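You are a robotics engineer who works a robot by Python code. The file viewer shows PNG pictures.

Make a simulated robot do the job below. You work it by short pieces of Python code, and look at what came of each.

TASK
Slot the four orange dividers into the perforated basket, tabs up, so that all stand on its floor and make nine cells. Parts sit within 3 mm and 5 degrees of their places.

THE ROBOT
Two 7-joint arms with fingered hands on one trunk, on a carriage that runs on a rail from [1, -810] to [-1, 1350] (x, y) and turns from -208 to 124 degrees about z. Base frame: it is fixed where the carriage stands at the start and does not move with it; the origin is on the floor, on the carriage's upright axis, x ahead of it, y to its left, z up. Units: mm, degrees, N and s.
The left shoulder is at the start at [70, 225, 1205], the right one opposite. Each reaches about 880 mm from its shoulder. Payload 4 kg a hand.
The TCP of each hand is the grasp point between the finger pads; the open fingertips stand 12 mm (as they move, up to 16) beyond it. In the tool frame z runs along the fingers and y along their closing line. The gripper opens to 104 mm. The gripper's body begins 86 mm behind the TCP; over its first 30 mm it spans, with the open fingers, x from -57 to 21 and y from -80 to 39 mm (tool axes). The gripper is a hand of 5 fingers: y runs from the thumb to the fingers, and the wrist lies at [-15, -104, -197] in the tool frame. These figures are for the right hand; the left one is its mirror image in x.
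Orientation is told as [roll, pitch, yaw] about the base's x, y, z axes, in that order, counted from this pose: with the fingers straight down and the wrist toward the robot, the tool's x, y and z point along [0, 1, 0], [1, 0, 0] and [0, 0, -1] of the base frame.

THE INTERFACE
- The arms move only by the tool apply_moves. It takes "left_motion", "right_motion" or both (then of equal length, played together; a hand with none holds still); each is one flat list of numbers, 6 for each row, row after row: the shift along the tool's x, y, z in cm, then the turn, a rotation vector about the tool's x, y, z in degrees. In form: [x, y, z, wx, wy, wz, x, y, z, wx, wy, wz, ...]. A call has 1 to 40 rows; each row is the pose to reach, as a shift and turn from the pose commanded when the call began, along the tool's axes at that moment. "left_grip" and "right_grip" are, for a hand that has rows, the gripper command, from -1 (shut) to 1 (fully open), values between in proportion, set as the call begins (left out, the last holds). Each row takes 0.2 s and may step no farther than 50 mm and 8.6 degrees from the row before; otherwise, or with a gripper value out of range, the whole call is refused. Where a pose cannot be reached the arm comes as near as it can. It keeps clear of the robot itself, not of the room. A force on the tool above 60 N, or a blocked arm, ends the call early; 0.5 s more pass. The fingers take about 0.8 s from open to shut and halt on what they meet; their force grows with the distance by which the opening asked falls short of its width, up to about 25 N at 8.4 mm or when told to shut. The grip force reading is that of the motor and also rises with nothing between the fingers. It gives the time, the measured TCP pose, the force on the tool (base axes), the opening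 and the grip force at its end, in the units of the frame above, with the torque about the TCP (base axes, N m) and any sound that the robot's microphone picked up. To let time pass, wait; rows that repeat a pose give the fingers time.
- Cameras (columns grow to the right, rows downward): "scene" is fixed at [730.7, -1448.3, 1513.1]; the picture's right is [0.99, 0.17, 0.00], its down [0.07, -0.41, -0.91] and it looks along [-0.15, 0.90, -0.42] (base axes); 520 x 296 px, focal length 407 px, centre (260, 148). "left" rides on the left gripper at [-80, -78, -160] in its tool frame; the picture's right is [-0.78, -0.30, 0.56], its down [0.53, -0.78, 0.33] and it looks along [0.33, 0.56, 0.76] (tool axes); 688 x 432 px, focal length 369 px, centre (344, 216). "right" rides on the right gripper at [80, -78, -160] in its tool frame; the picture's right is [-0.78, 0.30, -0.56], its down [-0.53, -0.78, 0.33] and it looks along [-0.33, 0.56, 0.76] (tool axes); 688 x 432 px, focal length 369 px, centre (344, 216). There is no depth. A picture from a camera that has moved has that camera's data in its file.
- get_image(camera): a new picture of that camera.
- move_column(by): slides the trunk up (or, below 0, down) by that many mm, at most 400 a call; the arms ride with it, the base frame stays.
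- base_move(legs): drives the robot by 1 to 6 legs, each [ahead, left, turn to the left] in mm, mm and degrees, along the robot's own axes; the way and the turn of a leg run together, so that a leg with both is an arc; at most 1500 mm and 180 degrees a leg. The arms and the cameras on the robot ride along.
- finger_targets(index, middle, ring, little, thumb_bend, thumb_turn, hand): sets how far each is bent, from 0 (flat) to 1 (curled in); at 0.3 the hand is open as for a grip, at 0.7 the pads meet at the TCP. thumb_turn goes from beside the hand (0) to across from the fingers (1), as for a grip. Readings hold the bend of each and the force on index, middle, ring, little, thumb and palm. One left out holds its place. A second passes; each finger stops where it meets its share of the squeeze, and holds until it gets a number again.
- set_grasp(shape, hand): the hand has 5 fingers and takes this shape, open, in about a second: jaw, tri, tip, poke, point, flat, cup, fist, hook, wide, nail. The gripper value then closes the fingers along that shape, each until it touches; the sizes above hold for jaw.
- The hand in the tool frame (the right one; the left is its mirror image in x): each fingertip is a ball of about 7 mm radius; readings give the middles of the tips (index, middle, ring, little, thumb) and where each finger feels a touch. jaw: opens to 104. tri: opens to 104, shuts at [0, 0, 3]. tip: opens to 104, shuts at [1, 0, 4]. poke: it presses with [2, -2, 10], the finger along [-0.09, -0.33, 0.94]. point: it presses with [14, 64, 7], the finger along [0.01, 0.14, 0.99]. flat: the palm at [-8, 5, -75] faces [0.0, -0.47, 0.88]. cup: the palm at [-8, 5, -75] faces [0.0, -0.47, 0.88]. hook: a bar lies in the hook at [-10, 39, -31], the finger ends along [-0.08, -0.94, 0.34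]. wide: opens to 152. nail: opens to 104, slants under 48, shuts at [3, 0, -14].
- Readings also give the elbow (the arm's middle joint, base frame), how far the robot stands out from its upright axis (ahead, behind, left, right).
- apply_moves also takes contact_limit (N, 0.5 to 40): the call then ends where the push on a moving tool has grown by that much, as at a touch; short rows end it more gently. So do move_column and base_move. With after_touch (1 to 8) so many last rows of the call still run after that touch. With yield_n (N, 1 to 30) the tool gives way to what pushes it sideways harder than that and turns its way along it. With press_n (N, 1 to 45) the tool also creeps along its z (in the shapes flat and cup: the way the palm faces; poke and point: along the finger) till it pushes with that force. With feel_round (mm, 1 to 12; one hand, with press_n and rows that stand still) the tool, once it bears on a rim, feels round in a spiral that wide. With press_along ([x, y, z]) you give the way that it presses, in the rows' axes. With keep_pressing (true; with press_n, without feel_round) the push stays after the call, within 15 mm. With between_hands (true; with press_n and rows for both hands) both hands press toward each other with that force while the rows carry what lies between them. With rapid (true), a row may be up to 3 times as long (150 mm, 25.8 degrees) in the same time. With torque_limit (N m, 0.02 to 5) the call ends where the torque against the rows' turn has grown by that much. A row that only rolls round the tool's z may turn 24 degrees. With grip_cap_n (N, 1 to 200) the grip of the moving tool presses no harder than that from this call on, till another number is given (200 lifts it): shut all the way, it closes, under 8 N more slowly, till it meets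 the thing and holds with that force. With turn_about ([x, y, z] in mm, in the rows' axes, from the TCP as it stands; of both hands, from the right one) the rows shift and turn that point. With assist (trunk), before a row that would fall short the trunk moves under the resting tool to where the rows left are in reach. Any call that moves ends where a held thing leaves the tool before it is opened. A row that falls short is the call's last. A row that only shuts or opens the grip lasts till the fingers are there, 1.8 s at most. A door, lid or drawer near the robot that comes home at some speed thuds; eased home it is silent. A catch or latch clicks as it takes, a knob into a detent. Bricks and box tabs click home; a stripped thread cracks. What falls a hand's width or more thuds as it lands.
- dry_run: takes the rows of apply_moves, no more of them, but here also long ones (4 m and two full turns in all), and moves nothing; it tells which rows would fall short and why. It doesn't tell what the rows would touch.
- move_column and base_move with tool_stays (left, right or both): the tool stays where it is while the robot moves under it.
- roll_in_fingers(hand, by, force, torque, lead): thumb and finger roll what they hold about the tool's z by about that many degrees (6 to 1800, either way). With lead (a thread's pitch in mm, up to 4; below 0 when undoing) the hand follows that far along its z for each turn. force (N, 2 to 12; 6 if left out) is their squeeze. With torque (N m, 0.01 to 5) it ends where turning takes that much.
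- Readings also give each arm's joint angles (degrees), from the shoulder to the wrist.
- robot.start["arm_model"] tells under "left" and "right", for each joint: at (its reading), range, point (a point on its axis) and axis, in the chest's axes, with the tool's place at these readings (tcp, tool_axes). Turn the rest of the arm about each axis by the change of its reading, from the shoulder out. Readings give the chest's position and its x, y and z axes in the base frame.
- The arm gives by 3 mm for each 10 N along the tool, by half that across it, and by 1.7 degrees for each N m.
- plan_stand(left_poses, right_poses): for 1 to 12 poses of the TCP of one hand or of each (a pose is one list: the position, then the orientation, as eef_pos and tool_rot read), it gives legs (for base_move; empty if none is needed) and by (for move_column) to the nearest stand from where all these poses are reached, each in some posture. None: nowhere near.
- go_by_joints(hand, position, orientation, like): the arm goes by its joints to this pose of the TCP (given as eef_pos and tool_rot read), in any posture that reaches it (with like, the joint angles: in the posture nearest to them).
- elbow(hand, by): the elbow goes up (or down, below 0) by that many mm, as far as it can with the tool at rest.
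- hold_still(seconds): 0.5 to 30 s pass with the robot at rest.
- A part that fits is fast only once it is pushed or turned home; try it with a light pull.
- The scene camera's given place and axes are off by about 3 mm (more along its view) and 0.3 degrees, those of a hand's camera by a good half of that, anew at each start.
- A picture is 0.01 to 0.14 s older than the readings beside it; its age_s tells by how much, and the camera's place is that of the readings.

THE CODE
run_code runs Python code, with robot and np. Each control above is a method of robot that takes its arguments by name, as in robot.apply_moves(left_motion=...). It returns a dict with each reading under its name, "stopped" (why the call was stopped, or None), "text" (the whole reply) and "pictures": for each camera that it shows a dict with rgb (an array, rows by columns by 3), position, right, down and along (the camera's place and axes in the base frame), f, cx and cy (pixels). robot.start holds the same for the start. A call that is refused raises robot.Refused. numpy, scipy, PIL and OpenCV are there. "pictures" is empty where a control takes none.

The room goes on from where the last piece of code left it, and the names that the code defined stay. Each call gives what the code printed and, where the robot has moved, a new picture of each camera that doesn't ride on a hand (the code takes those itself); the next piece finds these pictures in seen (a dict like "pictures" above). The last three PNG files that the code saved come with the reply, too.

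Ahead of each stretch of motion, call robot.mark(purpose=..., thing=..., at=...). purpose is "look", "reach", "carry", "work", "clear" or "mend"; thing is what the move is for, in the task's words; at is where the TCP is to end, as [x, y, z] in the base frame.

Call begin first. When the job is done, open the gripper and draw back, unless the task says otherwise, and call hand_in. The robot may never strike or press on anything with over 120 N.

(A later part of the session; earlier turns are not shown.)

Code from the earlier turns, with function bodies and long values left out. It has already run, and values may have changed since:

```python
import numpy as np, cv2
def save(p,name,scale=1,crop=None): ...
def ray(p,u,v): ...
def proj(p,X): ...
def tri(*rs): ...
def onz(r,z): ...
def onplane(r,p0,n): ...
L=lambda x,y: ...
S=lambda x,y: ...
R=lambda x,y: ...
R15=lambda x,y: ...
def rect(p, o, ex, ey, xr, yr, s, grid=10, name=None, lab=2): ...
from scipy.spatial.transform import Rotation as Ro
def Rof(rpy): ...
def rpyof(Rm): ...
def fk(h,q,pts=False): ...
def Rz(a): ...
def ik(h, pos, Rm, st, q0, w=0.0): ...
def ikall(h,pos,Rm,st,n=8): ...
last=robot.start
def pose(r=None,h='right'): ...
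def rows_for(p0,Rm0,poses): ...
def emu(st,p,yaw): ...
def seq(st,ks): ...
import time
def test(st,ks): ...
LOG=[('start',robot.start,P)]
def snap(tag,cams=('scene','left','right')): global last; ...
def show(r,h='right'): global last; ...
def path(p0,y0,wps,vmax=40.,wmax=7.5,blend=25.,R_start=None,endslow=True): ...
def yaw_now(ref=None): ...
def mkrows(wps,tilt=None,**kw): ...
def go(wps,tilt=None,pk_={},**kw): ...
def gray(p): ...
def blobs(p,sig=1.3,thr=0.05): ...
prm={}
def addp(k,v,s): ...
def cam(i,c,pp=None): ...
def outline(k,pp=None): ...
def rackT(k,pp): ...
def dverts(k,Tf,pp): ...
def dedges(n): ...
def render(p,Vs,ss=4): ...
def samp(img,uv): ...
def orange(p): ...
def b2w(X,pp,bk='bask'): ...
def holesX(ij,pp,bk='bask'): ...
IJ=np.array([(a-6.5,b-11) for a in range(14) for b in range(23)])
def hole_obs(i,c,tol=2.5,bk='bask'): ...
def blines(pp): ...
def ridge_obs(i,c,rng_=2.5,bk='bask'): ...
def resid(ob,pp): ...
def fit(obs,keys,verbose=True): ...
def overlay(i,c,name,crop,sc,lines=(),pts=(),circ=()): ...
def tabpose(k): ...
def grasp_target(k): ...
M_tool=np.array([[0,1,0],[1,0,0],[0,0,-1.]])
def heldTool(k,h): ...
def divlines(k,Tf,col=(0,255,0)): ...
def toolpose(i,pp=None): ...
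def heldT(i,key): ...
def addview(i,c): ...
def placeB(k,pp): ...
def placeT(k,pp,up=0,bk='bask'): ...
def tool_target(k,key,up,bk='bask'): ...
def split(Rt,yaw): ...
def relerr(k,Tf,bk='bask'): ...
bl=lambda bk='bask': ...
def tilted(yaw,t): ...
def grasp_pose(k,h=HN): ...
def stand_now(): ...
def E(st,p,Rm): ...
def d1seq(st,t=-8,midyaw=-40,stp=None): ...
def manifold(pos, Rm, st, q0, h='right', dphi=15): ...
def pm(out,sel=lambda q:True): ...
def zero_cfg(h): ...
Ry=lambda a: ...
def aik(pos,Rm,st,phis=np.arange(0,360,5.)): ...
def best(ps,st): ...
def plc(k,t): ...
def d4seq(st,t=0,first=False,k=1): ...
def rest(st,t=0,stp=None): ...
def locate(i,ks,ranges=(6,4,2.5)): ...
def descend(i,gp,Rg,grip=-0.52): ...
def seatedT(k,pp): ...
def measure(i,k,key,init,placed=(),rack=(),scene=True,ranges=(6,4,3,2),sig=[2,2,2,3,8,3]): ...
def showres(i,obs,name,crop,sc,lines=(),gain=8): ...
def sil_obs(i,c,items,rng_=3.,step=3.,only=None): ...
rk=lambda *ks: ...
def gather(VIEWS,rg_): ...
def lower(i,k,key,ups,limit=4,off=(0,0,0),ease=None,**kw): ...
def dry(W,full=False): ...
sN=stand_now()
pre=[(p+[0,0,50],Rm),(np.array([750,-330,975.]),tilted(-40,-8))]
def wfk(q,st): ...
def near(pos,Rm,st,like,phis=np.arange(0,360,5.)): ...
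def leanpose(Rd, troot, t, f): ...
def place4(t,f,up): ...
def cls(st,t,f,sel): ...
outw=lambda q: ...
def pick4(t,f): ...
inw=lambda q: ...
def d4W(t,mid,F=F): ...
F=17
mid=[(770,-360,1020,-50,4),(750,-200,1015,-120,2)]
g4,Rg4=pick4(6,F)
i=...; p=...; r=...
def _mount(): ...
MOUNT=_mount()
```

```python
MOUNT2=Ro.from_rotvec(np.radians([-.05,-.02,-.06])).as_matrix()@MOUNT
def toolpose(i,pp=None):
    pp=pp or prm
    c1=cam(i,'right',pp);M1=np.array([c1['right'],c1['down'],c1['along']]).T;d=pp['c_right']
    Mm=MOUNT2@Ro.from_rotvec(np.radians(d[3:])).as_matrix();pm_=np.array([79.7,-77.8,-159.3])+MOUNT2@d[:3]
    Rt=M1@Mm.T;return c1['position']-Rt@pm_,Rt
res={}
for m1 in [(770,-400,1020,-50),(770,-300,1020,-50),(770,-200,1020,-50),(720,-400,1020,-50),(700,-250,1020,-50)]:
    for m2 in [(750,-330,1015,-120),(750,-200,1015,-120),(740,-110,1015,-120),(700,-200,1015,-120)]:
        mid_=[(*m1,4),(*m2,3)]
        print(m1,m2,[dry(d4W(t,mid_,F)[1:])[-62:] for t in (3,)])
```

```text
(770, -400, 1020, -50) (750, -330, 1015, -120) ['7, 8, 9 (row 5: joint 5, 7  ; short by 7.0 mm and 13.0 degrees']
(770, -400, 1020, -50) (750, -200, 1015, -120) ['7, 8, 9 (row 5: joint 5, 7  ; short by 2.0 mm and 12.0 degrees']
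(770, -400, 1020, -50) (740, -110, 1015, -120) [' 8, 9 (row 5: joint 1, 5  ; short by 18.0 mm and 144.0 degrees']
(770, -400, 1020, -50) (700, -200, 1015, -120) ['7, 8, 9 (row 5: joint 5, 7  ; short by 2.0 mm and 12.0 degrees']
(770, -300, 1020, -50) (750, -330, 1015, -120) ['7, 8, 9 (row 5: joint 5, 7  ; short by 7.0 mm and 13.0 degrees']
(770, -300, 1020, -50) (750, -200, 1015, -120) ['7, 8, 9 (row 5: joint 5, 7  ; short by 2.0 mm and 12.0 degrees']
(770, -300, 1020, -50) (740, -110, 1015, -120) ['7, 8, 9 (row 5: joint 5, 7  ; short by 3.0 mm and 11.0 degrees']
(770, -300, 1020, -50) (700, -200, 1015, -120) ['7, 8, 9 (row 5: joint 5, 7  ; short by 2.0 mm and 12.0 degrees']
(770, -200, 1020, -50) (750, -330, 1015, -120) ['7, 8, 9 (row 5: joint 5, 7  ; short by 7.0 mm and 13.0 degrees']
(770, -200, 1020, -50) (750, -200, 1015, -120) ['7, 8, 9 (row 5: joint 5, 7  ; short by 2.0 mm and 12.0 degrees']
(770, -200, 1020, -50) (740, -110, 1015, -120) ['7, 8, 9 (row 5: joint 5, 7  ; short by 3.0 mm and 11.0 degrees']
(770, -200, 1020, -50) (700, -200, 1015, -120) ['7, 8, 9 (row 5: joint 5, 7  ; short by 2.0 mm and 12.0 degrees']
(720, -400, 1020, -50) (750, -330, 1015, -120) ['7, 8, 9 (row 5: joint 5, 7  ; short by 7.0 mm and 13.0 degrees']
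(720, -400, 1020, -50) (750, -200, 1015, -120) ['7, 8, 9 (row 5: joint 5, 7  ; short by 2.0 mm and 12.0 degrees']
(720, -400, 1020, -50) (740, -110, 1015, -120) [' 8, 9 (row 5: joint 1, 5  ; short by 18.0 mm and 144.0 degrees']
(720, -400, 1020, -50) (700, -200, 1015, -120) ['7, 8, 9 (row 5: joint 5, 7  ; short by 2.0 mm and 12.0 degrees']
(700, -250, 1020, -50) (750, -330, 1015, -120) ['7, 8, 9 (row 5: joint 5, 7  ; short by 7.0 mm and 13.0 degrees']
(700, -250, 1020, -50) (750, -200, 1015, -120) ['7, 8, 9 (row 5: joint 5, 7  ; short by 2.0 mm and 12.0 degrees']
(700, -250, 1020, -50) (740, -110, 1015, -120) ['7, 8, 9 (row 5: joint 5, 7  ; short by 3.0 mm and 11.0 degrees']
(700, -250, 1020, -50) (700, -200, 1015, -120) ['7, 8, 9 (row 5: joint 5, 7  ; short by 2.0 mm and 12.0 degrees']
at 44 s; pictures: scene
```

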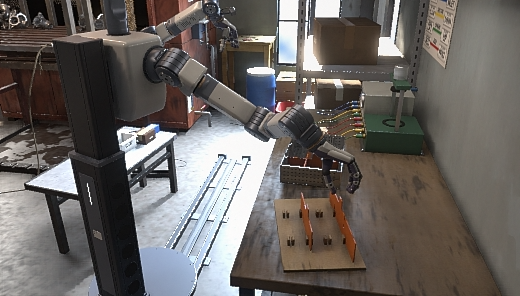

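```python
t0=time.time();good=[]
rs=np.random.default_rng(1)
for n in range(70):
    F_=float(rs.choice([17,21,24]))
    mid_=[(rs.uniform(700,790),rs.uniform(-460,-250),rs.uniform(1015,1040),rs.uniform(-70,0),4),
          (rs.uniform(660,760),rs.uniform(-300,-80),rs.uniform(1005,1030),rs.uniform(-130,-80),3),
          (rs.uniform(660,745),rs.uniform(-220,-60),rs.uniform(1000,1020),rs.uniform(-183,-150),rs.uniform(0,6))]
    s_=dry(d4W(3,mid_,F_)[1:])
    print(F_,np.array(mid_).round().astype(int).tolist(),s_[-55:])
    if s_=='OK': good.append((F_,mid_))
print(len(good),time.time()-t0)
```

```text
(row 5: joint 6, 7  ; short by 5.0 mm and 91.0 degrees
21.0 [[754, -279, 1033, -28, 4], [689, -128, 1011, -126, 3], [742, -134, 1015, -166, 4]] (row 6: joint 1, 5  ; short by 7.0 mm and 147.0 degrees
21.0 [[717, -318, 1029, -59, 4], [755, -266, 1018, -123, 3], [721, -176, 1003, -181, 1]] (row 5: joint 6, 7  ; short by 23.0 mm and 71.0 degrees
17.0 [[717, -347, 1026, -3, 4], [755, -125, 1022, -88, 3], [740, -216, 1002, -171, 1]] (row 5: joint 5, 7  ; short by 12.0 mm and 33.0 degrees
24.0 [[723, -404, 1022, -63, 4], [734, -157, 1020, -128, 3], [697, -110, 1003, -170, 0]] (row 5: joint 6, 7  ; short by 16.0 mm and 80.0 degrees
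21.0 [[707, -415, 1025, -38, 4], [748, -230, 1006, -89, 3], [665, -205, 1019, -158, 2]] (row 6: joint 6, 7  ; short by 17.0 mm and 63.0 degrees
24.0 [[735, -389, 1037, -41, 4], [668, -96, 1021, -124, 3], [670, -145, 1002, -162, 4]] (row 6: joint 6, 7  ; short by 12.0 mm and 64.0 degrees
17.0 [[703, -290, 1035, -6, 4], [727, -148, 1009, -129, 3], [666, -66, 1013, -152, 2]]  (row 6: joint 5, 7  ; short by 5.0 mm and 11.0 degrees
24.0 [[706, -425, 1022, -31, 4], [716, -190, 1016, -101, 3], [742, -147, 1017, -181, 2]]  (row 5: joint 5, 7  ; short by 2.0 mm and 19.0 degrees
24.0 [[750, -330, 1021, -42, 4], [755, -157, 1020, -127, 3], [664, -186, 1003, -151, 0]] (row 6: joint 6, 7  ; short by 16.0 mm and 66.0 degrees
17.0 [[705, -326, 1016, -65, 4], [668, -240, 1019, -90, 3], [683, -175, 1016, -158, 1]]  (row 6: joint 5, 7  ; short by 1.0 mm and 12.0 degrees
21.0 [[773, -285, 1019, -26, 4], [680, -246, 1017, -104, 3], [701, -133, 1004, -157, 2]]  (row 6: joint 5, 7  ; short by 2.0 mm and 15.0 degrees
24.0 [[746, -396, 1019, -36, 4], [698, -163, 1017, -128, 3], [731, -212, 1017, -156, 6]] 0 (row 5: joint 5, 6  ; short by 7.0 mm and 3.0 degrees
24.0 [[760, -426, 1026, -39, 4], [723, -216, 1022, -120, 3], [690, -133, 1009, -179, 6]] (row 5: joint 6, 7  ; short by 22.0 mm and 76.0 degrees
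17.0 [[775, -385, 1039, -13, 4], [758, -257, 1017, -111, 3], [712, -180, 1002, -167, 4]] row 6: joint 1, 5  ; short by 20.0 mm and 152.0 degrees
24.0 [[735, -253, 1025, -49, 4], [741, -197, 1012, -116, 3], [741, -66, 1013, -174, 4]]  (row 5: joint 3, 7  ; short by 9.0 mm and 18.0 degrees
24.0 [[729, -346, 1025, -45, 4], [757, -263, 1020, -128, 3], [668, -186, 1020, -159, 5]] (row 6: joint 6, 7  ; short by 15.0 mm and 66.0 degrees
17.0 [[704, -317, 1026, -41, 4], [731, -232, 1018, -117, 3], [693, -135, 1003, -174, 3]] (row 5: joint 6, 7  ; short by 26.0 mm and 76.0 degrees
17.0 [[772, -325, 1029, -9, 4], [680, -277, 1015, -123, 3], [707, -128, 1003, -159, 3]] row 6: joint 1, 5  ; short by 15.0 mm and 148.0 degrees
21.0 [[738, -267, 1036, -55, 4], [677, -99, 1009, -92, 3], [687, -162, 1011, -152, 0]] row 6: joint 1, 5  ; short by 25.0 mm and 153.0 degrees
24.0 [[765, -377, 1022, -3, 4], [686, -143, 1029, -92, 3], [720, -104, 1016, -174, 4]]  (row 5: joint 5, 7  ; short by 4.0 mm and 23.0 degrees
17.0 [[772, -273, 1038, -7, 4], [670, -217, 1016, -85, 3], [696, -178, 1000, -173, 5]] (row 5: joint 6, 7  ; short by 15.0 mm and 84.0 degrees
17.0 [[715, -395, 1028, -45, 4], [748, -254, 1019, -91, 3], [739, -80, 1003, -157, 4]]  (row 6: joint 5, 7  ; short by 4.0 mm and 12.0 degrees
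17.0 [[738, -455, 1019, -18, 4], [668, -231, 1011, -93, 3], [691, -206, 1007, -172, 4]]  (row 5: joint 6, 7  ; short by 9.0 mm and 88.0 degrees
21.0 [[762, -347, 1037, -19, 4], [701, -193, 1017, -86, 3], [672, -152, 1011, -169, 4]] (row 5: joint 6, 7  ; short by 16.0 mm and 90.0 degrees
17.0 [[745, -373, 1032, -47, 4], [721, -140, 1008, -114, 3], [740, -65, 1020, -182, 5]] 0 (row 5: joint 3, 7  ; short by 2.0 mm and 7.0 degrees
24.0 [[781, -310, 1032, -20, 4], [717, -127, 1018, -119, 3], [668, -75, 1015, -177, 5]] (row 5: joint 6, 7  ; short by 17.0 mm and 72.0 degrees
24.0 [[727, -327, 1024, -55, 4], [678, -284, 1007, -127, 3], [668, -87, 1010, -179, 3]] (row 5: joint 6, 7  ; short by 50.0 mm and 80.0 degrees
21.0 [[745, -417, 1026, -9, 4], [698, -189, 1028, -118, 3], [722, -143, 1016, -171, 3]] (row 5: joint 6, 7  ; short by 12.0 mm and 77.0 degrees
21.0 [[733, -278, 1038, -26, 4], [758, -139, 1026, -85, 3], [683, -62, 1008, -167, 1]]  (row 5: joint 5, 7  ; short by 9.0 mm and 26.0 degrees
24.0 [[730, -315, 1020, -45, 4], [698, -248, 1006, -91, 3], [741, -184, 1003, -172, 0]]  (row 5: joint 1, 6  ; short by 3.0 mm and 12.0 degrees
24.0 [[758, -383, 1029, -7, 4], [746, -97, 1028, -101, 3], [703, -214, 1002, -166, 5]] (row 6: joint 6, 7  ; short by 15.0 mm and 65.0 degrees
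21.0 [[700, -415, 1034, -59, 4], [680, -237, 1020, -88, 3], [679, -124, 1011, -168, 3]] (row 5: joint 6, 7  ; short by 36.0 mm and 90.0 degrees
21.0 [[773, -414, 1027, -63, 4], [711, -126, 1030, -106, 3], [685, -127, 1007, -179, 3]] (row 5: joint 6, 7  ; short by 10.0 mm and 72.0 degrees
24.0 [[780, -255, 1024, -52, 4], [671, -204, 1025, -118, 3], [732, -106, 1004, -162, 5]]  (row 6: joint 5, 7  ; short by 3.0 mm and 16.0 degrees
24.0 [[784, -426, 1036, -16, 4], [684, -235, 1029, -112, 3], [685, -105, 1003, -167, 2]] (row 5: joint 6, 7  ; short by 39.0 mm and 91.0 degrees
21.0 [[754, -326, 1026, -8, 4], [744, -95, 1016, -93, 3], [697, -175, 1013, -152, 5]] row 6: joint 1, 5  ; short by 24.0 mm and 151.0 degrees
21.0 [[726, -412, 1034, -21, 4], [746, -268, 1027, -108, 3], [683, -165, 1020, -151, 1]]  (row 6: joint 6, 7  ; short by 9.0 mm and 61.0 degrees
24.0 [[765, -453, 1016, -67, 4], [747, -227, 1013, -90, 3], [687, -102, 1007, -173, 2]] (row 5: joint 6, 7  ; short by 39.0 mm and 80.0 degrees
17.0 [[715, -444, 1037, -9, 4], [706, -149, 1027, -110, 3], [721, -99, 1002, -178, 5]]  (row 5: joint 5, 7  ; short by 2.0 mm and 13.0 degrees
21.0 [[717, -286, 1035, -47, 4], [694, -276, 1016, -125, 3], [706, -120, 1012, -181, 4]] (row 5: joint 6, 7  ; short by 36.0 mm and 72.0 degrees
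24.0 [[768, -430, 1030, -13, 4], [679, -99, 1029, -94, 3], [734, -177, 1013, -152, 0]] row 6: joint 1, 5  ; short by 16.0 mm and 152.0 degrees
17.0 [[721, -292, 1031, -14, 4], [700, -201, 1028, -126, 3], [673, -64, 1018, -178, 6]]  (row 5: joint 5, 7  ; short by 3.0 mm and 10.0 degrees
24.0 [[724, -273, 1038, -68, 4], [661, -228, 1028, -90, 3], [693, -83, 1006, -172, 1]] (row 5: joint 6, 7  ; short by 44.0 mm and 84.0 degrees
21.0 [[772, -363, 1022, -2, 4], [700, -254, 1016, -94, 3], [726, -203, 1019, -161, 0]]  (row 6: joint 5, 7  ; short by 2.0 mm and 14.0 degrees
24.0 [[775, -256, 1036, -69, 4], [707, -170, 1027, -105, 3], [667, -71, 1019, -167, 0]] (row 5: joint 6, 7  ; short by 30.0 mm and 84.0 degrees
24.0 [[767, -256, 1015, -40, 4], [688, -276, 1023, -113, 3], [663, -199, 1016, -163, 1]] (row 6: joint 6, 7  ; short by 16.0 mm and 65.0 degrees
24.0 [[763, -433, 1032, -24, 4], [661, -187, 1023, -92, 3], [720, -78, 1015, -153, 2]]  (row 6: joint 5, 7  ; short by 4.0 mm and 16.0 degrees
21.0 [[716, -400, 1016, -62, 4], [712, -244, 1012, -93, 3], [733, -82, 1007, -160, 5]] row 6: joint 3, 6  ; short by 60.0 mm and 336.0 degrees
17.0 [[714, -418, 1031, -51, 4], [679, -219, 1005, -108, 3], [664, -181, 1004, -172, 1]] (row 5: joint 6, 7  ; short by 12.0 mm and 90.0 degrees
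21.0 [[762, -389, 1038, -10, 4], [691, -291, 1024, -118, 3], [688, -127, 1020, -173, 3]] (row 5: joint 6, 7  ; short by 45.0 mm and 84.0 degrees
21.0 [[756, -316, 1020, -28, 4], [714, -155, 1008, -124, 3], [743, -89, 1017, -152, 6]] (row 5: joint 5, 6  ; short by 31.0 mm and 12.0 degrees
24.0 [[768, -325, 1029, -22, 4], [692, -110, 1015, -123, 3], [661, -118, 1005, -151, 1]] row 6: joint 1, 5  ; short by 37.0 mm and 148.0 degrees
21.0 [[728, -253, 1028, -5, 4], [738, -274, 1010, -111, 3], [735, -167, 1009, -167, 2]] (row 5: joint 6, 7  ; short by 29.0 mm and 83.0 degrees
21.0 [[705, -413, 1036, -27, 4], [711, -219, 1008, -107, 3], [744, -125, 1012, -150, 5]]  (row 5: joint 5, 6  ; short by 21.0 mm and 8.0 degrees
24.0 [[790, -260, 1032, -49, 4], [723, -223, 1025, -123, 3], [699, -85, 1009, -163, 1]] row 6: joint 1, 5  ; short by 31.0 mm and 145.0 degrees
0 85.30589890480042
at 44 s; pictures: scene
```

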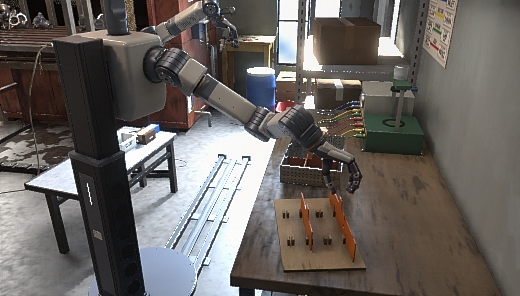

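```python
def platepts(a,b,h,k=4):
    Rl,tl=heldTool(k,h);V,_=outline(k);return (V@Rl.T+tl)@b.T+a
def hfrom(Rd,td,pt,Rt,k=4):
    Rl=Rt.T@Rd;root=td+Rd@[0,outline(k)[1],60]
    return np.r_[Rt.T@(root-pt),Ro.from_matrix(M_tool.T@Rl).as_rotvec(degrees=True)]
qn=np.array(last['right_joint angles'])
for F_ in (17,22):
  g4,Rg4=pick4(6,F_);h4=hfrom(Rz(prm['d4'][2]),rackT(4,prm)[1],g4,Rg4);print('F',F_,h4)
  for t in (0,3):
    for up in (100,85,68):
        o=[x for x in aik(*place4(t,F_,up),sN,np.arange(170,260,2.)) if inw(x[1]) and x[1][6]>0];b_=max(o,key=lambda x:x[2]);print('  ',t,up,b_[0],b_[1].round(),round(b_[2],1))
F=20;g4,Rg4=pick4(6,F);h4=hfrom(Rz(prm['d4'][2]),rackT(4,prm)[1],g4,Rg4)
qa=near(g4+[0,0,100],Rg4,sN,qn)[1];qb=near(*place4(0,F,95),sN,[122,52,124,50,-138,-106,161])[1]
print(qa.round(),qb.round())
for f in np.linspace(0,1,13):
    a,b,c=wfk(qa+(qb-qa)*f,sN);V=platepts(a,b,h4);print('  ',a.round(),'z',b[:,2].round(2),'plate min z %.0f'%V[:,2].min(),'x %.0f..%.0f y %.0f..%.0f'%(V[:,0].min(),V[:,0].max(),V[:,1].min(),V[:,1].max()),'el',c[3].round(),'wr',c[5].round())
```

```text
F 17 [ 0.9 -1.1 14.2 17.   6.  -0.9]
   0 100 210.0 [ 124.   49.  121.   50. -139. -108.  165.] 7.2
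   0 85 212.0 [ 121.   50.  121.   50. -138. -107.  164.] 8.0
   0 68 214.0 [ 118.   50.  122.   50. -136. -106.  163.] 8.8
   3 100 206.0 [ 123.   52.  125.   45. -143. -111.  168.] 3.8
   3 85 206.0 [ 121.   53.  127.   45. -142. -110.  167.] 4.7
   3 68 208.0 [ 117.   53.  128.   44. -141. -109.  166.] 5.6
F 22 [ 1.8 -1.1 13.9 22.   5.9 -1.2]
   0 100 204.0 [ 128.   52.  123.   50. -141. -107.  163.] 8.2
   0 85 204.0 [ 126.   53.  124.   50. -141. -106.  163.] 9.1
   0 68 206.0 [ 122.   53.  126.   50. -139. -105.  162.] 10.2
   3 100 198.0 [ 128.   55.  128.   45. -146. -110.  167.] 5.1
   3 85 200.0 [ 125.   56.  129.   45. -144. -109.  166.] 5.9
   3 68 202.0 [ 121.   56.  130.   45. -143. -108.  165.] 6.7
[ 31.  51. 102.  91. -13. -94. -73.] [ 124.   50.  121.   50. -138. -108.  162.]
   [ 785. -476. 1021.] z [ 0.2 -0.3 -0.9] plate min z 947 x 759..822 y -640..-357 el [ 528. -211. 1032.] wr [ 653. -454. 1200.]
   [ 774. -448.  976.] z [ 0.  0. -1.] plate min z 850 x 751..788 y -600..-310 el [ 536. -190. 1046.] wr [ 666. -455. 1172.]
   [ 767. -410.  942.] z [-0.1  0.3 -0.9] plate min z 792 x 691..820 y -521..-279 el [ 544. -172. 1063.] wr [ 682. -449. 1145.]
   [ 763. -368.  919.] z [-0.1  0.6 -0.8] plate min z 775 x 645..854 y -422..-262 el [ 550. -155. 1083.] wr [ 698. -437. 1121.]
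   [ 762. -324.  903.] z [-0.1  0.8 -0.7] plate min z 790 x 616..882 y -333..-253 el [ 555. -141. 1105.] wr [ 716. -419. 1101.]
   [ 762. -282.  895.] z [-0.   0.8 -0.5] plate min z 825 x 608..897 y -300..-177 el [ 560. -130. 1128.] wr [ 735. -395. 1086.]
   [ 761. -241.  893.] z [ 0.1  0.9 -0.5] plate min z 860 x 616..897 y -286..-105 el [ 563. -122. 1153.] wr [ 755. -367. 1078.]
   [ 759. -206.  898.] z [ 0.1  0.9 -0.5] plate min z 832 x 637..882 y -270..-49 el [ 564. -117. 1179.] wr [ 775. -337. 1078.]
   [ 755. -176.  908.] z [ 0.1  0.8 -0.5] plate min z 816 x 663..855 y -255..-6 el [ 565. -115. 1206.] wr [ 794. -305. 1087.]
   [ 751. -153.  925.] z [ 0.1  0.8 -0.6] plate min z 819 x 691..823 y -247..25 el [ 564. -116. 1233.] wr [ 811. -274. 1103.]
   [ 748. -140.  948.] z [ 0.1  0.7 -0.7] plate min z 841 x 716..792 y -246..41 el [ 562. -120. 1259.] wr [ 827. -245. 1129.]
   [ 747. -136.  977.] z [ 0.1  0.5 -0.8] plate min z 881 x 740..766 y -252..42 el [ 558. -128. 1284.] wr [ 840. -220. 1162.]
   [ 748. -141. 1011.] z [ 0.   0.3 -0.9] plate min z 938 x 736..773 y -262..26 el [ 553. -139. 1309.] wr [ 849. -201. 1202.]
at 44 s; pictures: none, as the robot has not moved
```

```python
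def rows_for(p0,Rm0,poses):
    out=[];prev=np.zeros(3)
    for p,Rm in poses:
        v=Ro.from_matrix(Rm0.T@Rm).as_rotvec(degrees=True);a=np.linalg.norm(v)
        if a>1e-6:
            v2=v*(1-360/a)
            if np.linalg.norm(v2-prev)<np.linalg.norm(v-prev): v=v2
        prev=v;out+=list(Rm0.T@(np.array(p)-p0)/10)+list(v)
    return [float(round(x,4)) for x in out]
for F_ in (17,20,22):
    print(F_,[dry(d4W(t,mid,F_)[1:]) for t in (0,3,4,5,6,7)])
```

```text
17 ['OK', 'OK', 'OK', 'OK', 'OK', 'OK']
20 ['OK', 'OK', 'OK', 'OK', 'OK', 'row 5 (row 5: joint 3, 6  ; short by 30.0 mm and 31.0 degrees']
22 ['OK', 'OK', 'OK', 'OK', 'row 5 (row 5: joint 3, 6  ; short by 34.0 mm and 35.0 degrees', 'row 5 (row 5: joint 3, 6  ; short by 37.0 mm and 39.0 degrees']
at 44 s; pictures: scene
```

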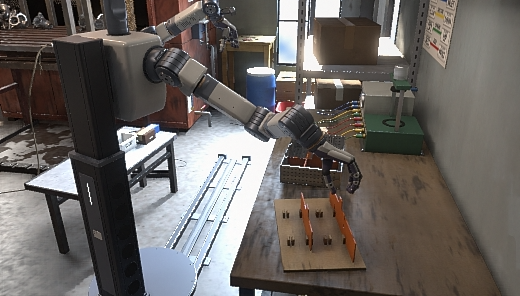

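```python
F=17;g4,Rg4=pick4(6,F)
obs15,vk=locate(15,(2,4))
r=descend(15,g4,Rg4)
if r['stopped'] is None and np.abs(r['right_force']).max()<3:
    r=robot.apply_moves(right_motion=[0]*6,right_grip=-1);show(r);print(r.get('right_touch'))
Q=snap('grip4',('right',));i=len(LOG)-1
save(Q['right'],'r.png',1.8)
```

```text
v15right [ 0.8   0.87 -0.    0.08 -0.15  0.16] +- [0.33 0.28 0.19 0.06 0.08 0.05]
[(15, 'r', 'sil2', 1, 0.86), (15, 'r', 'sil4', 163, 0.04)]
visual tool [ 785.6 -475.3  959.9] [-16.8  -5.9  13.8] target [ 785.3 -475.7  920.9]
stopped: None t 45.1
  eef_pos [785.4, -475.6, 924.1]
  tool_rot [-17.1, -5.8, 13.8]
  force [0.6, -0.2, 0.2]
  moment [0.04, 0.01, -0.03]
  grip_width 23.8
  grasp_force 0.1
  finger forces [0.0, 0.1, 0.0, 0.0, 0.1, 0.0]
  fingertips [[5.6, 19.1, 4.4], [-9.7, 20.5, 4.4], [-28.1, 20.1, 0.4], [-42.1, 22.3, -12.1], [-0.4, -20.8, 3.0]]
  joint angles [32.2, 45.3, 111.8, 87.3, -10.9, -84.0, -79.6]
  elbow [511.3, -191.4, 1011.6]
  base [-1.9, -178.6, 67.8] [-0.2, -180.4, 1204.9]
stopped: None t 46.4
  eef_pos [785.1, -475.3, 924.0]
  tool_rot [-17.1, -5.8, 13.8]
  force [-0.6, -0.7, -0.7]
  moment [-0.02, -0.01, -0.02]
  grip_width 0.0
  grasp_force 24.9
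  finger forces [6.2, 2.6, 0.1, 0.0, 8.8, 0.0]
  fingertips [[5.7, 5.6, 4.8], [-11.1, 6.8, 4.9], [-28.1, 1.5, 1.3], [-43.2, 4.5, -12.4], [-0.1, -7.2, 3.2]]
  joint angles [32.2, 45.3, 111.8, 87.3, -10.9, -84.0, -79.6]
  elbow [511.3, -191.4, 1011.6]
  base [-1.9, -178.6, 67.8] [-0.2, -180.4, 1204.9]
[[5.6, 1.8, 4.4], [-10.1, 1.7, 3.1], None, None, [0.0, -0.7, 3.7]]
at 46 s; pictures: scene, r.png
```

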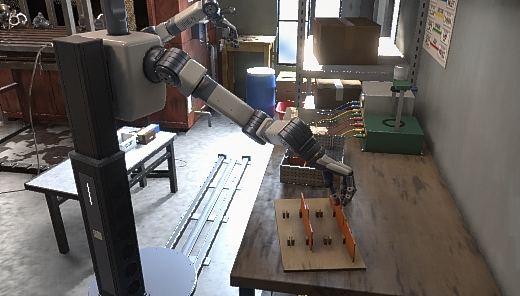

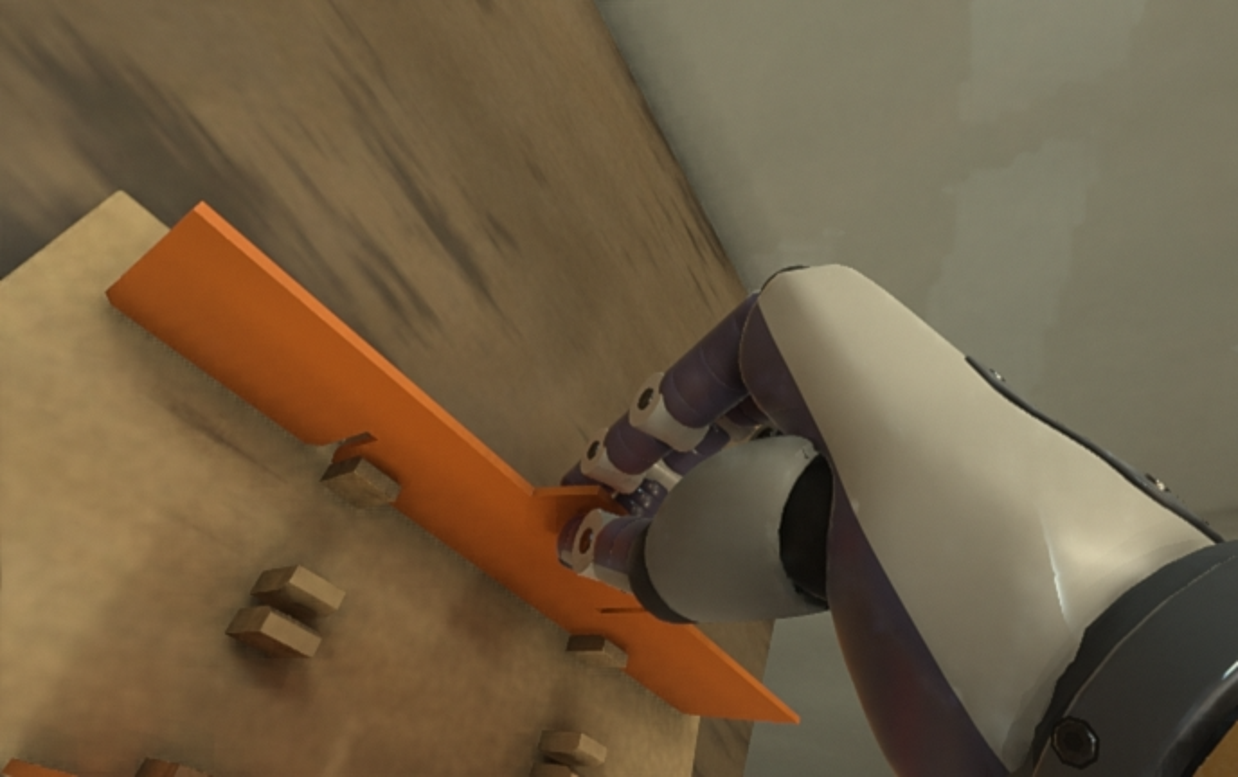

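```python
addp('h4',hfrom(Rz(prm['d4'][2]),rackT(4,prm)[1],*toolpose(i)),[3,3,3,5,8,5]);print(prm['h4'])
robot.mark(purpose='carry',thing='long orange divider with one slot up and one down',at=[748,-138,919])
p,Rm=pose()
r=robot.apply_moves(right_motion=rows_for(p,Rm,[(p+[0,0,z],Rm) for z in (2,8,18,34,54,72,82)]));show(r);print(r.get('right_touch'))
Q=snap('lift4',('right','scene'));i=len(LOG)-1
vk=addview(i,'right')
for rg_ in (10,6,3,2):
    items=[(4,heldT(i,'h4'))]+rk(2)
    obs17=sil_obs(i,'right',items,rng_=rg_)
    fit(obs17,['h4'],verbose=rg_==2)
overlay(i,'right','a.png',(0,80,500,432),2.5,lines=divlines(4,heldT(i,'h4')))
```

```text
[ 1.2 -1.2 16.5 17.   6.  -0.8]
stopped: None t 48.2
  eef_pos [784.5, -476.4, 1003.9]
  tool_rot [-17.1, -5.8, 13.8]
  force [-0.1, 0.1, -1.3]
  moment [0.0, 0.0, 0.03]
  grip_width 0.0
  grasp_force 25.0
  finger forces [16.1, 7.5, 0.0, 0.1, 23.7, 0.0]
  fingertips [[5.2, 6.7, 5.0], [-12.3, 7.6, 4.1], [-28.2, 1.4, -0.1], [-42.9, 3.0, -12.3], [0.7, -4.8, 3.0]]
  joint angles [34.5, 51.2, 103.7, 90.0, -14.2, -93.1, -75.0]
  elbow [531.4, -202.0, 1038.3]
  base [-1.9, -178.6, 67.8] [-0.1, -180.4, 1204.6]
[[5.8, 2.7, 4.2], [-11.5, 2.8, 2.6], None, None, [0.2, -0.1, 2.8]]
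h4 [ 1.83 -0.59 14.51 17.92  8.19 -1.18] +- [0.06 0.08 0.13 0.05 0.05 0.02]
[(17, 'r', 'sil4', 295, 0.04)]
at 48 s; pictures: scene, a.png
```

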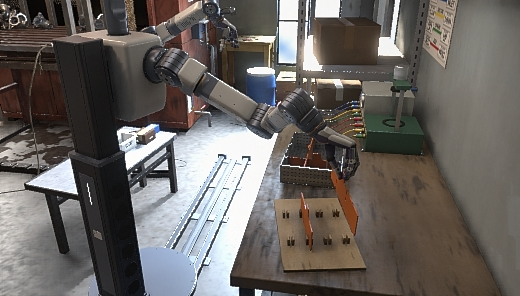

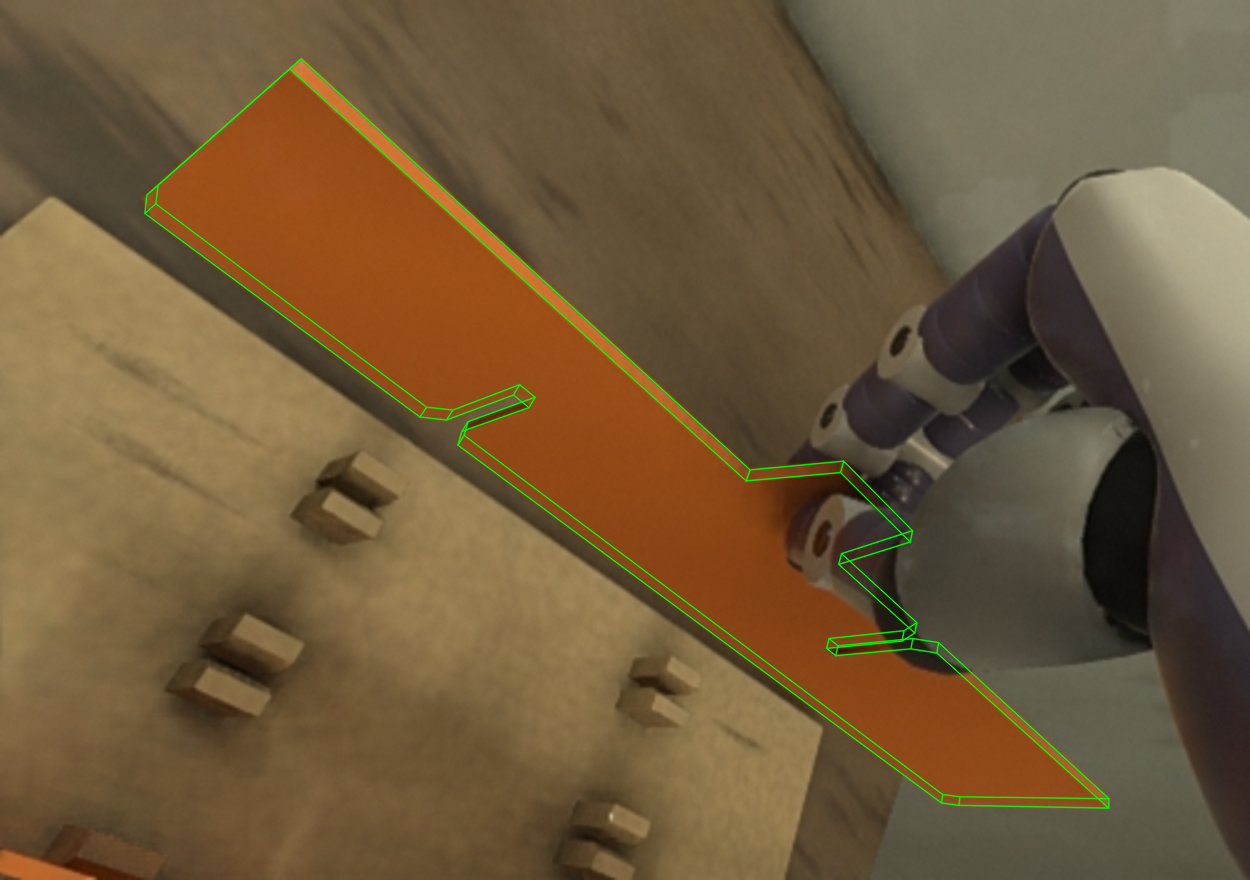

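```python
def tool_from_plate(k,key,Rd,td):
    Rl,tl=heldTool(k,prm[key]);Rt=Rd@Rl.T;return td-Rt@tl,Rt
def plate_at(k,x,y,zb,yaw,tau):
    # x,y,zb: the bottom edge's point under the tab
    Rd=Rz(yaw)@Ry(tau);return Rd,np.array([x,y,zb])-Rd@[0,outline(k)[1],0]
def carry_rows(i,k,key,wps,tau1,**kw):
    Rd0,td0=heldT(i,key)(k,prm);b0=td0+Rd0@[0,outline(k)[1],0];y0=np.degrees(np.arctan2(-Rd0[0,1],Rd0[1,1]))
    y0=wps[0][3]+(y0-wps[0][3]+180)%360-180
    A=path(b0,y0,wps,**kw);rv0=Ro.from_matrix(Rz(y0).T@Rd0).as_rotvec();rv1=np.radians([0,tau1,0]);n=len(A);poses=[]
    for j,a in enumerate(A):
        Rd=Rz(a[3])@Ro.from_rotvec(rv0+(rv1-rv0)*min(1,(j+1)/(n*.6))).as_matrix()
        poses.append(tool_from_plate(k,key,Rd,a[:3]-Rd@[0,outline(k)[1],0]))
    return poses
TAU=5
Rp,tp=placeT(4,prm,0);bP=tp+Rp@[0,outline(4)[1],0];yP=prm['bask'][3]-180;print(bP,yP)
poses=carry_rows(17,4,'h4',[(782,-455,945,-2),(bP[0]+3,bP[1]-25,943,yP+14),(bP[0],bP[1],bP[2]+84,yP)],TAU,blend=30,wmax=7.8)
def insert_poses(k,key,ups,tau_in,off=(0,0,0)):
    # hand orientation stays as for the tilted plate; the pinch point follows the plate as the guides right it
    Rp,tp=placeT(k,prm,0);tab=outline(k)[1];out=[]
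    p1,Rt=tool_from_plate(k,key,Rp@Ry(tau_in),tp);pin=Rt.T@(tp+Rp@Ry(tau_in)@[0,tab,71]-p1)
    for u in ups:
        tau=tau_in*np.clip((u-12)/(50-12),0.1,1)
        out.append((tp+[0,0,u]+Rp@Ry(tau)@[0,tab,71]-Rt@pin+np.array(off),Rt))
    return out
p0,Rm0=toolpose(17)
rows=rows_for(p0,Rm0,poses);A=np.array(rows).reshape(-1,6);print(len(A),np.linalg.norm(np.diff(A[:,3:],axis=0),axis=1).max(),np.linalg.norm(np.diff(A[:,:3],axis=0),axis=1).max())
ins=insert_poses(4,'h4',[68,50,30,12,-3],TAU)
print(robot.dry_run(right_motion=rows_for(p0,Rm0,poses+ins))['text'])
for a,b in [poses[-4],poses[-1]]+ins:
    o=[x for x in aik(a,b,sN,np.arange(170,260,2.)) if inw(x[1]) and x[1][6]>0];b_=max(o,key=lambda x:x[2]);print(a,rpyof(b),b_[0],b_[1].round(),round(b_[2],1))
print([round(platepts(a,b,prm['h4'])[:,2].min()) for a,b in poses])
```

```text
[ 748.5 -137.9  843.1] -183.56519818173953
27 7.679598678316456 1.5189240303583342
every row is in reach
right fingertips at the last pose, as now bent (base frame): [[742.0, -144.0, 908.0], [742.0, -128.0, 914.0], [748.0, -114.0, 922.0], [747.0, -104.0, 938.0], [753.0, -140.0, 911.0]]
[ 747.7 -171.7 1016.8] [ -17.9   -2.9 -164.2] 196.0 [ 124.   56.  134.   39. -162. -114.  154.] 1.2
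[ 743.3 -140.3 1001.3] [-17.9  -2.9 178.9] 204.0 [ 123.   53.  127.   47. -145. -109.  166.] 6.1
[ 743.3 -140.3  985.3] [-17.9  -2.9 178.9] 206.0 [ 119.   53.  128.   46. -143. -108.  165.] 6.9
[ 743.3 -140.3  967.3] [-17.9  -2.9 178.9] 208.0 [ 116.   54.  130.   46. -141. -107.  164.] 7.7
[ 746.6 -140.5  947.5] [-17.9  -2.9 178.9] 210.0 [ 110.   55.  133.   43. -139. -107.  164.] 7.8
[ 748.9 -140.6  929.5] [-17.9  -2.9 178.9] 212.0 [ 105.   56.  135.   40. -137. -107.  164.] 7.8
[ 748.9 -140.6  914.5] [-17.9  -2.9 178.9] 214.0 [ 101.   56.  137.   39. -135. -107.  163.] 8.1
[931, 938, 943, 943, 943, 943, 943, 943, 943, 943, 943, 943, 943, 944, 944, 944, 944, 943, 943, 943, 943, 943, 943, 942, 937, 930, 927]
at 48 s; pictures: scene
```

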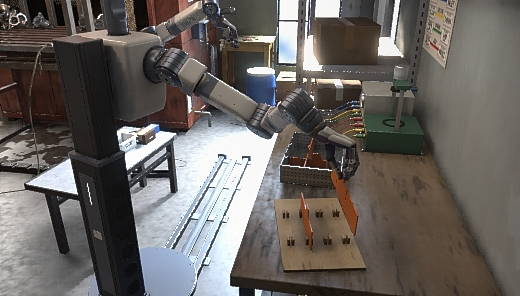

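```python
poses=carry_rows(17,4,'h4',[(780,-455,945,-2),(722,-205,943,-138),(744,-141,940,-179),(bP[0],bP[1],bP[2]+84,yP)],TAU,blend=30,wmax=7.8)
for a,b in poses[-12:]:
    o=[x for x in aik(a,b,sN,np.arange(170,330,2.)) if inw(x[1]) and x[1][6]>0];b_=max(o,key=lambda x:x[2]);print(a,rpyof(b),b_[0],b_[1].round(),round(b_[2],1),round(platepts(a,b,prm['h4'])[:,2].min()))
rows=rows_for(p0,Rm0,poses)
d=robot.dry_run(right_motion=rows_for(p0,Rm0,poses+ins))['text'];print(len(poses),d)
if d.startswith('every'):
    # two calls would stop the hand; one call with unwrapped turns
    try:
        r=robot.apply_moves(right_motion=rows);show(r)
        Q=snap('over4',('right','scene'));i=len(LOG)-1
        save(Q['right'],'r.png',1.8)
    except robot.Refused as ex: print('refused',ex)
```

```text
[ 737.3 -270.6 1017.6] [ -17.9   -2.9 -102.8] 264.0 [  94.   33.   93.   67. -138.  -89.   68.] 25.7 943
[ 733.2 -256.7 1017.5] [ -17.9   -2.9 -110.5] 258.0 [  97.   34.   96.   63. -142.  -94.   77.] 21.2 943
[ 729.2 -242.6 1017.4] [ -17.9   -2.9 -118.2] 250.0 [ 102.   36.  101.   61. -147.  -98.   87.] 17.2 943
[ 725.2 -228.4 1017.3] [ -17.9   -2.9 -125.9] 242.0 [ 106.   38.  105.   58. -150. -101.   97.] 13.6 943
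[ 721.8 -214.3 1017.1] [ -17.9   -2.9 -133.5] 234.0 [ 111.   40.  109.   57. -153. -104.  108.] 10.9 943
[ 722.6 -201.3 1016.7] [ -17.9   -2.9 -141.2] 226.0 [ 114.   43.  114.   54. -155. -107.  118.] 8.1 942
[ 726.1 -189.  1016.2] [ -17.9   -2.9 -148.9] 216.0 [ 119.   46.  120.   51. -158. -109.  130.] 6.1 942
[ 729.6 -176.5 1015.6] [ -17.9   -2.9 -156.6] 208.0 [ 122.   49.  124.   48. -159. -110.  141.] 4.8 941
[ 733.2 -164.  1015.1] [ -17.9   -2.9 -164.2] 200.0 [ 126.   52.  129.   47. -159. -110.  152.] 4.7 941
[ 736.8 -151.4 1014.5] [ -17.9   -2.9 -171.9] 196.0 [ 128.   53.  131.   47. -157. -109.  161.] 5.5 940
[ 740.5 -142.7 1009.7] [ -17.9   -2.9 -178.1] 198.0 [ 127.   53.  130.   47. -151. -109.  165.] 6.3 935
[ 743.3 -140.3 1001.3] [-17.9  -2.9 178.9] 204.0 [ 123.   53.  127.   47. -145. -109.  166.] 6.1 927
27 every row is in reach
right fingertips at the last pose, as now bent (base frame): [[742.0, -144.0, 908.0], [742.0, -128.0, 914.0], [748.0, -114.0, 922.0], [747.0, -104.0, 938.0], [753.0, -140.0, 911.0]]
stopped: None t 54.0
  eef_pos [742.9, -139.8, 999.6]
  tool_rot [-17.4, -3.0, 178.9]
  force [0.1, 0.3, -0.8]
  moment [-0.08, 0.04, 0.0]
  grip_width 0.0
  grasp_force 25.0
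  finger forces [14.9, 7.7, 0.1, 0.0, 22.8, 0.1]
  fingertips [[6.9, 5.9, 5.2], [-11.4, 7.3, 3.8], [-28.2, 1.4, -0.1], [-42.9, 3.0, -12.3], [1.4, -4.7, 3.4]]
  joint angles [112.7, 49.0, 118.9, 46.5, -130.4, -113.4, 160.4]
  elbow [560.0, -117.2, 1280.6]
  base [-1.9, -178.6, 67.8] [-0.3, -180.5, 1208.0]
at 54 s; pictures: scene, r.png
```

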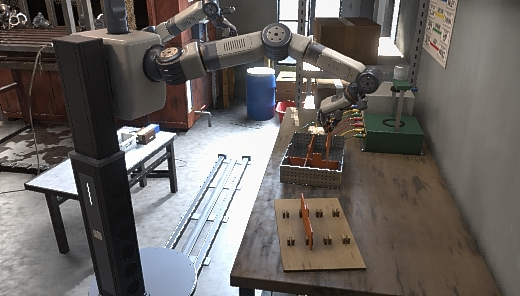

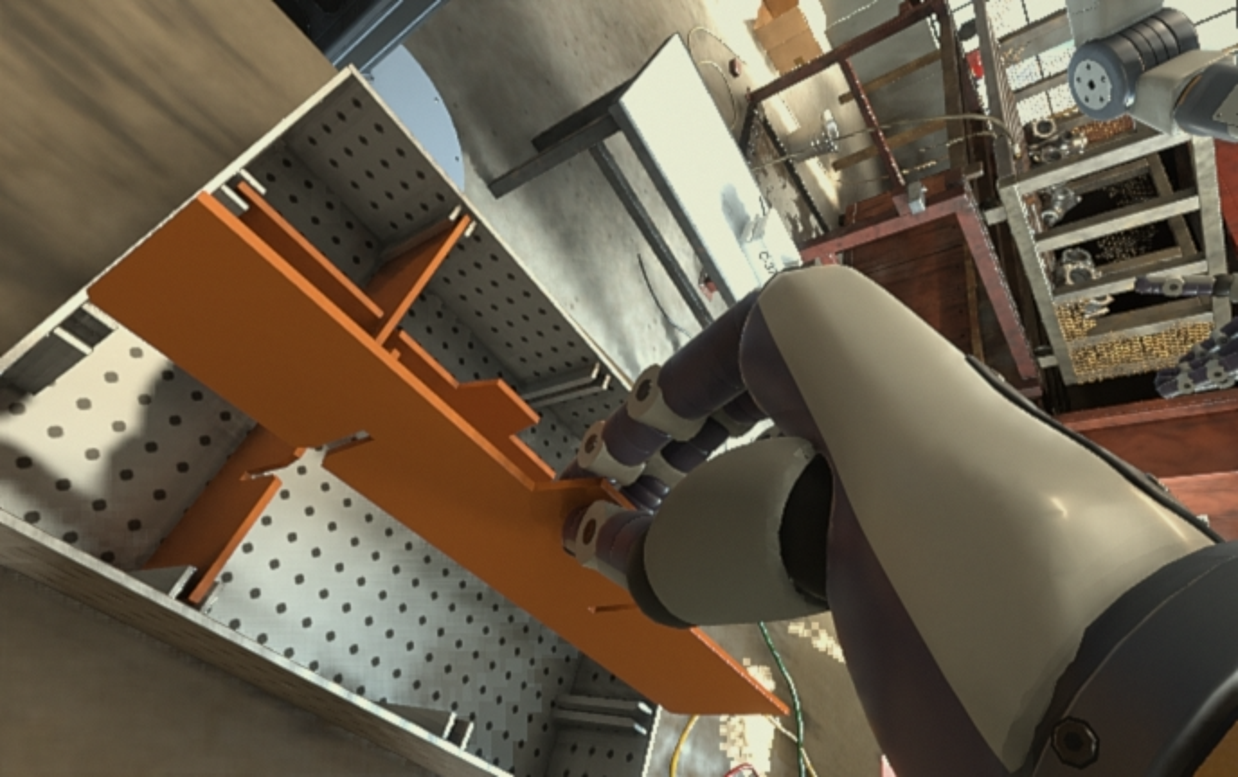

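```python
obs18,vk=measure(i,4,'h4b','h4',placed=[3,1],scene=True,ranges=(7,5,3,2))
overlay(i,'right','a.png',(0,20,460,432),2.7,lines=divlines(4,heldT(i,'h4b'))+divlines(3,seatedT,(0,255,255))+divlines(1,seatedT,(255,0,255))+bl(),pts=[(X,(0,0,255)) for X in holesX(IJ,prm)])
```

```text
h4b [ 3.11 -1.2  15.06 18.98  8.49  0.23] +- [0.15 0.17 0.31 0.1  0.1  0.04]
v18right [ 0.49 -0.99 -0.26  0.14  0.   -0.06] +- [0.23 0.19 0.1  0.03 0.04 0.02]
s3 [ 0.25  0.42 -0.14  0.01 -0.15 -0.04] +- [0.42 0.23 0.25 0.14 0.35 0.11]
s1 [-0.05 -0.19 -0.05  0.04 -0.5  -0.08] +- [0.56 0.27 0.29 0.13 0.54 0.07]
[(18, 'r', 'holes', 118, 0.11), (18, 'r', 'ridge', 83, 0.23), (18, 'r', 'sil4', 124, 0.09), (18, 'r', 'sil3', 72, 0.04), (18, 'r', 'sil1', 49, 0.05), (18, 's', 'sil4', 3, 1.96)]
 rot err (t,s,z) [1.54 5.35 1.44]
   bot +s across,along,up [-3.1  4.3 85.2]
   bot -s across,along,up [ 3.8  4.5 77.1]
   top +s across,along,up [ 2.5  2.7 84.9]
   top -s across,along,up [ 9.4  2.9 76.8]
at 54 s; pictures: a.png
```

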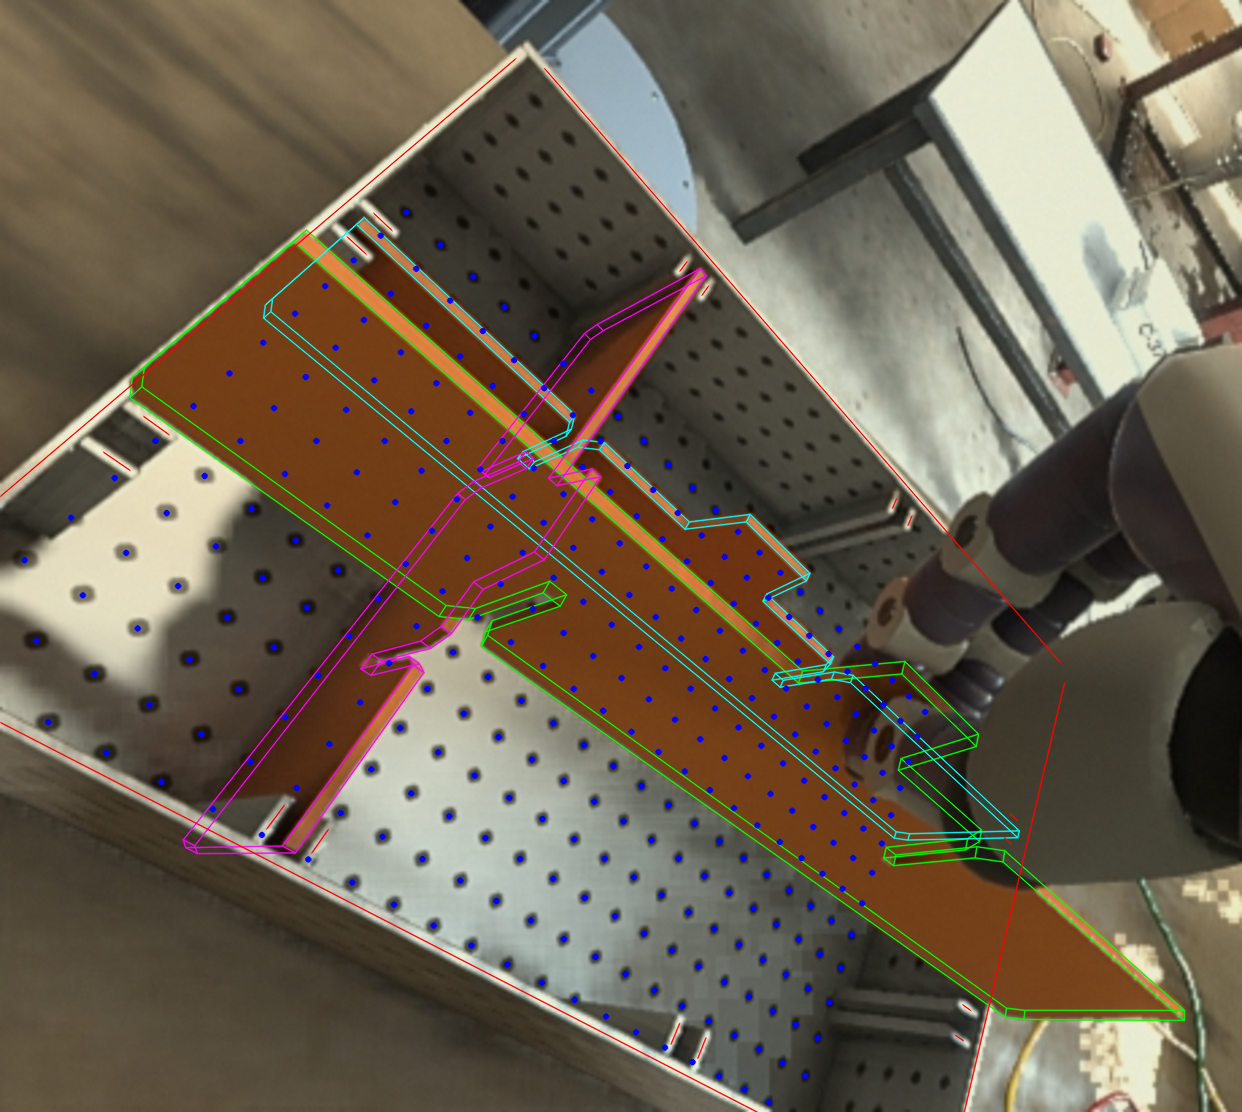

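```python
def run_poses(i,poses,limit=None,check=None):
    p0,Rm0=toolpose(i);rows=rows_for(p0,Rm0,poses);print(np.array(rows).reshape(-1,6)[[0,-1]].round(2).tolist())
    d=robot.dry_run(right_motion=rows_for(p0,Rm0,poses+(check or [])))
    if not d['text'].startswith('every'):
        print('NOT MOVED',d['text']);return None
    kw={'contact_limit':limit} if limit else {}
    r=robot.apply_moves(right_motion=rows,**kw);show(r);return r
obs18,vk=measure(18,4,'h4b','h4b',placed=[3,1],scene=False,ranges=(2,))
r=run_poses(18,insert_poses(4,'h4b',[79,74,70,68],TAU),check=insert_poses(4,'h4b',[50,30,12,-3],TAU))
if r:
    Q=snap('near4',('right','scene'));i=len(LOG)-1
    obs19,vk=measure(i,4,'h4c','h4b',placed=[3,1],scene=False,ranges=(4,3,2))
    save(Q['right'],'r.png',2.7,(0,20,460,432))
```

```text
h4b [ 3.11 -1.22 15.03 18.98  8.48  0.23] +- [0.15 0.17 0.32 0.1  0.1  0.04]
v18right [ 0.47 -1.01 -0.29  0.14  0.01 -0.06] +- [0.23 0.19 0.1  0.03 0.04 0.02]
s3 [ 0.24  0.4  -0.13  0.01 -0.15 -0.03] +- [0.42 0.23 0.25 0.14 0.35 0.11]
s1 [-0.08 -0.27 -0.06  0.05 -0.46 -0.08] +- [0.56 0.29 0.29 0.14 0.54 0.07]
[(18, 'r', 'holes', 117, 0.11), (18, 'r', 'ridge', 81, 0.22), (18, 'r', 'sil4', 124, 0.09), (18, 'r', 'sil3', 71, 0.04), (18, 'r', 'sil1', 48, 0.04)]
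 rot err (t,s,z) [1.54 5.34 1.44]
   bot +s across,along,up [-3.2  4.3 85.2]
   bot -s across,along,up [ 3.7  4.5 77.1]
   top +s across,along,up [ 2.4  2.8 85. ]
   top -s across,along,up [ 9.3  3.  76.8]
[[-0.15, -0.05, 0.33, 0.12, -1.69, 1.3], [0.18, -0.11, 1.38, 0.12, -1.69, 1.3]]
stopped: None t 55.1
  eef_pos [744.2, -137.6, 986.9]
  tool_rot [-19.5, -3.4, 177.6]
  force [-0.1, -0.1, 0.1]
  moment [-0.04, 0.01, -0.02]
  grip_width 0.0
  grasp_force 25.4
  finger forces [15.1, 7.7, 0.0, 0.0, 22.7, 0.0]
  fingertips [[6.9, 5.9, 5.2], [-11.4, 7.3, 3.8], [-28.2, 1.4, -0.1], [-42.9, 3.0, -12.3], [1.4, -4.7, 3.4]]
  joint angles [111.0, 50.4, 121.0, 45.9, -128.4, -112.9, 160.6]
  elbow [558.5, -127.0, 1271.1]
  base [-1.9, -178.6, 67.8] [-0.6, -180.4, 1208.0]
h4c [ 3.13 -1.12 15.06 19.06  8.59  0.26] +- [0.14 0.18 0.29 0.11 0.13 0.05]
v19right [ 0.17 -1.22  0.02 -0.11 -0.05 -0.05] +- [0.22 0.19 0.1  0.03 0.04 0.03]
s3 [ 0.22  0.36 -0.06 -0.   -0.18  0.01] +- [0.42 0.22 0.25 0.14 0.34 0.12]
s1 [-0.06 -0.29 -0.07  0.03 -0.39 -0.05] +- [0.56 0.27 0.28 0.13 0.54 0.07]
[(19, 'r', 'holes', 113, 0.13), (19, 'r', 'ridge', 81, 0.36), (19, 'r', 'sil4', 129, 0.13), (19, 'r', 'sil3', 71, 0.05), (19, 'r', 'sil1', 53, 0.07)]
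 rot err (t,s,z) [-0.4   5.12 -0.03]
   bot +s across,along,up [-0.5 -0.5 68.2]
   bot -s across,along,up [-0.5 -0.5 70.2]
   top +s across,along,up [ 4.9 -0.1 67.9]
   top -s across,along,up [ 4.8 -0.1 70. ]
at 55 s; pictures: scene, r.png
```

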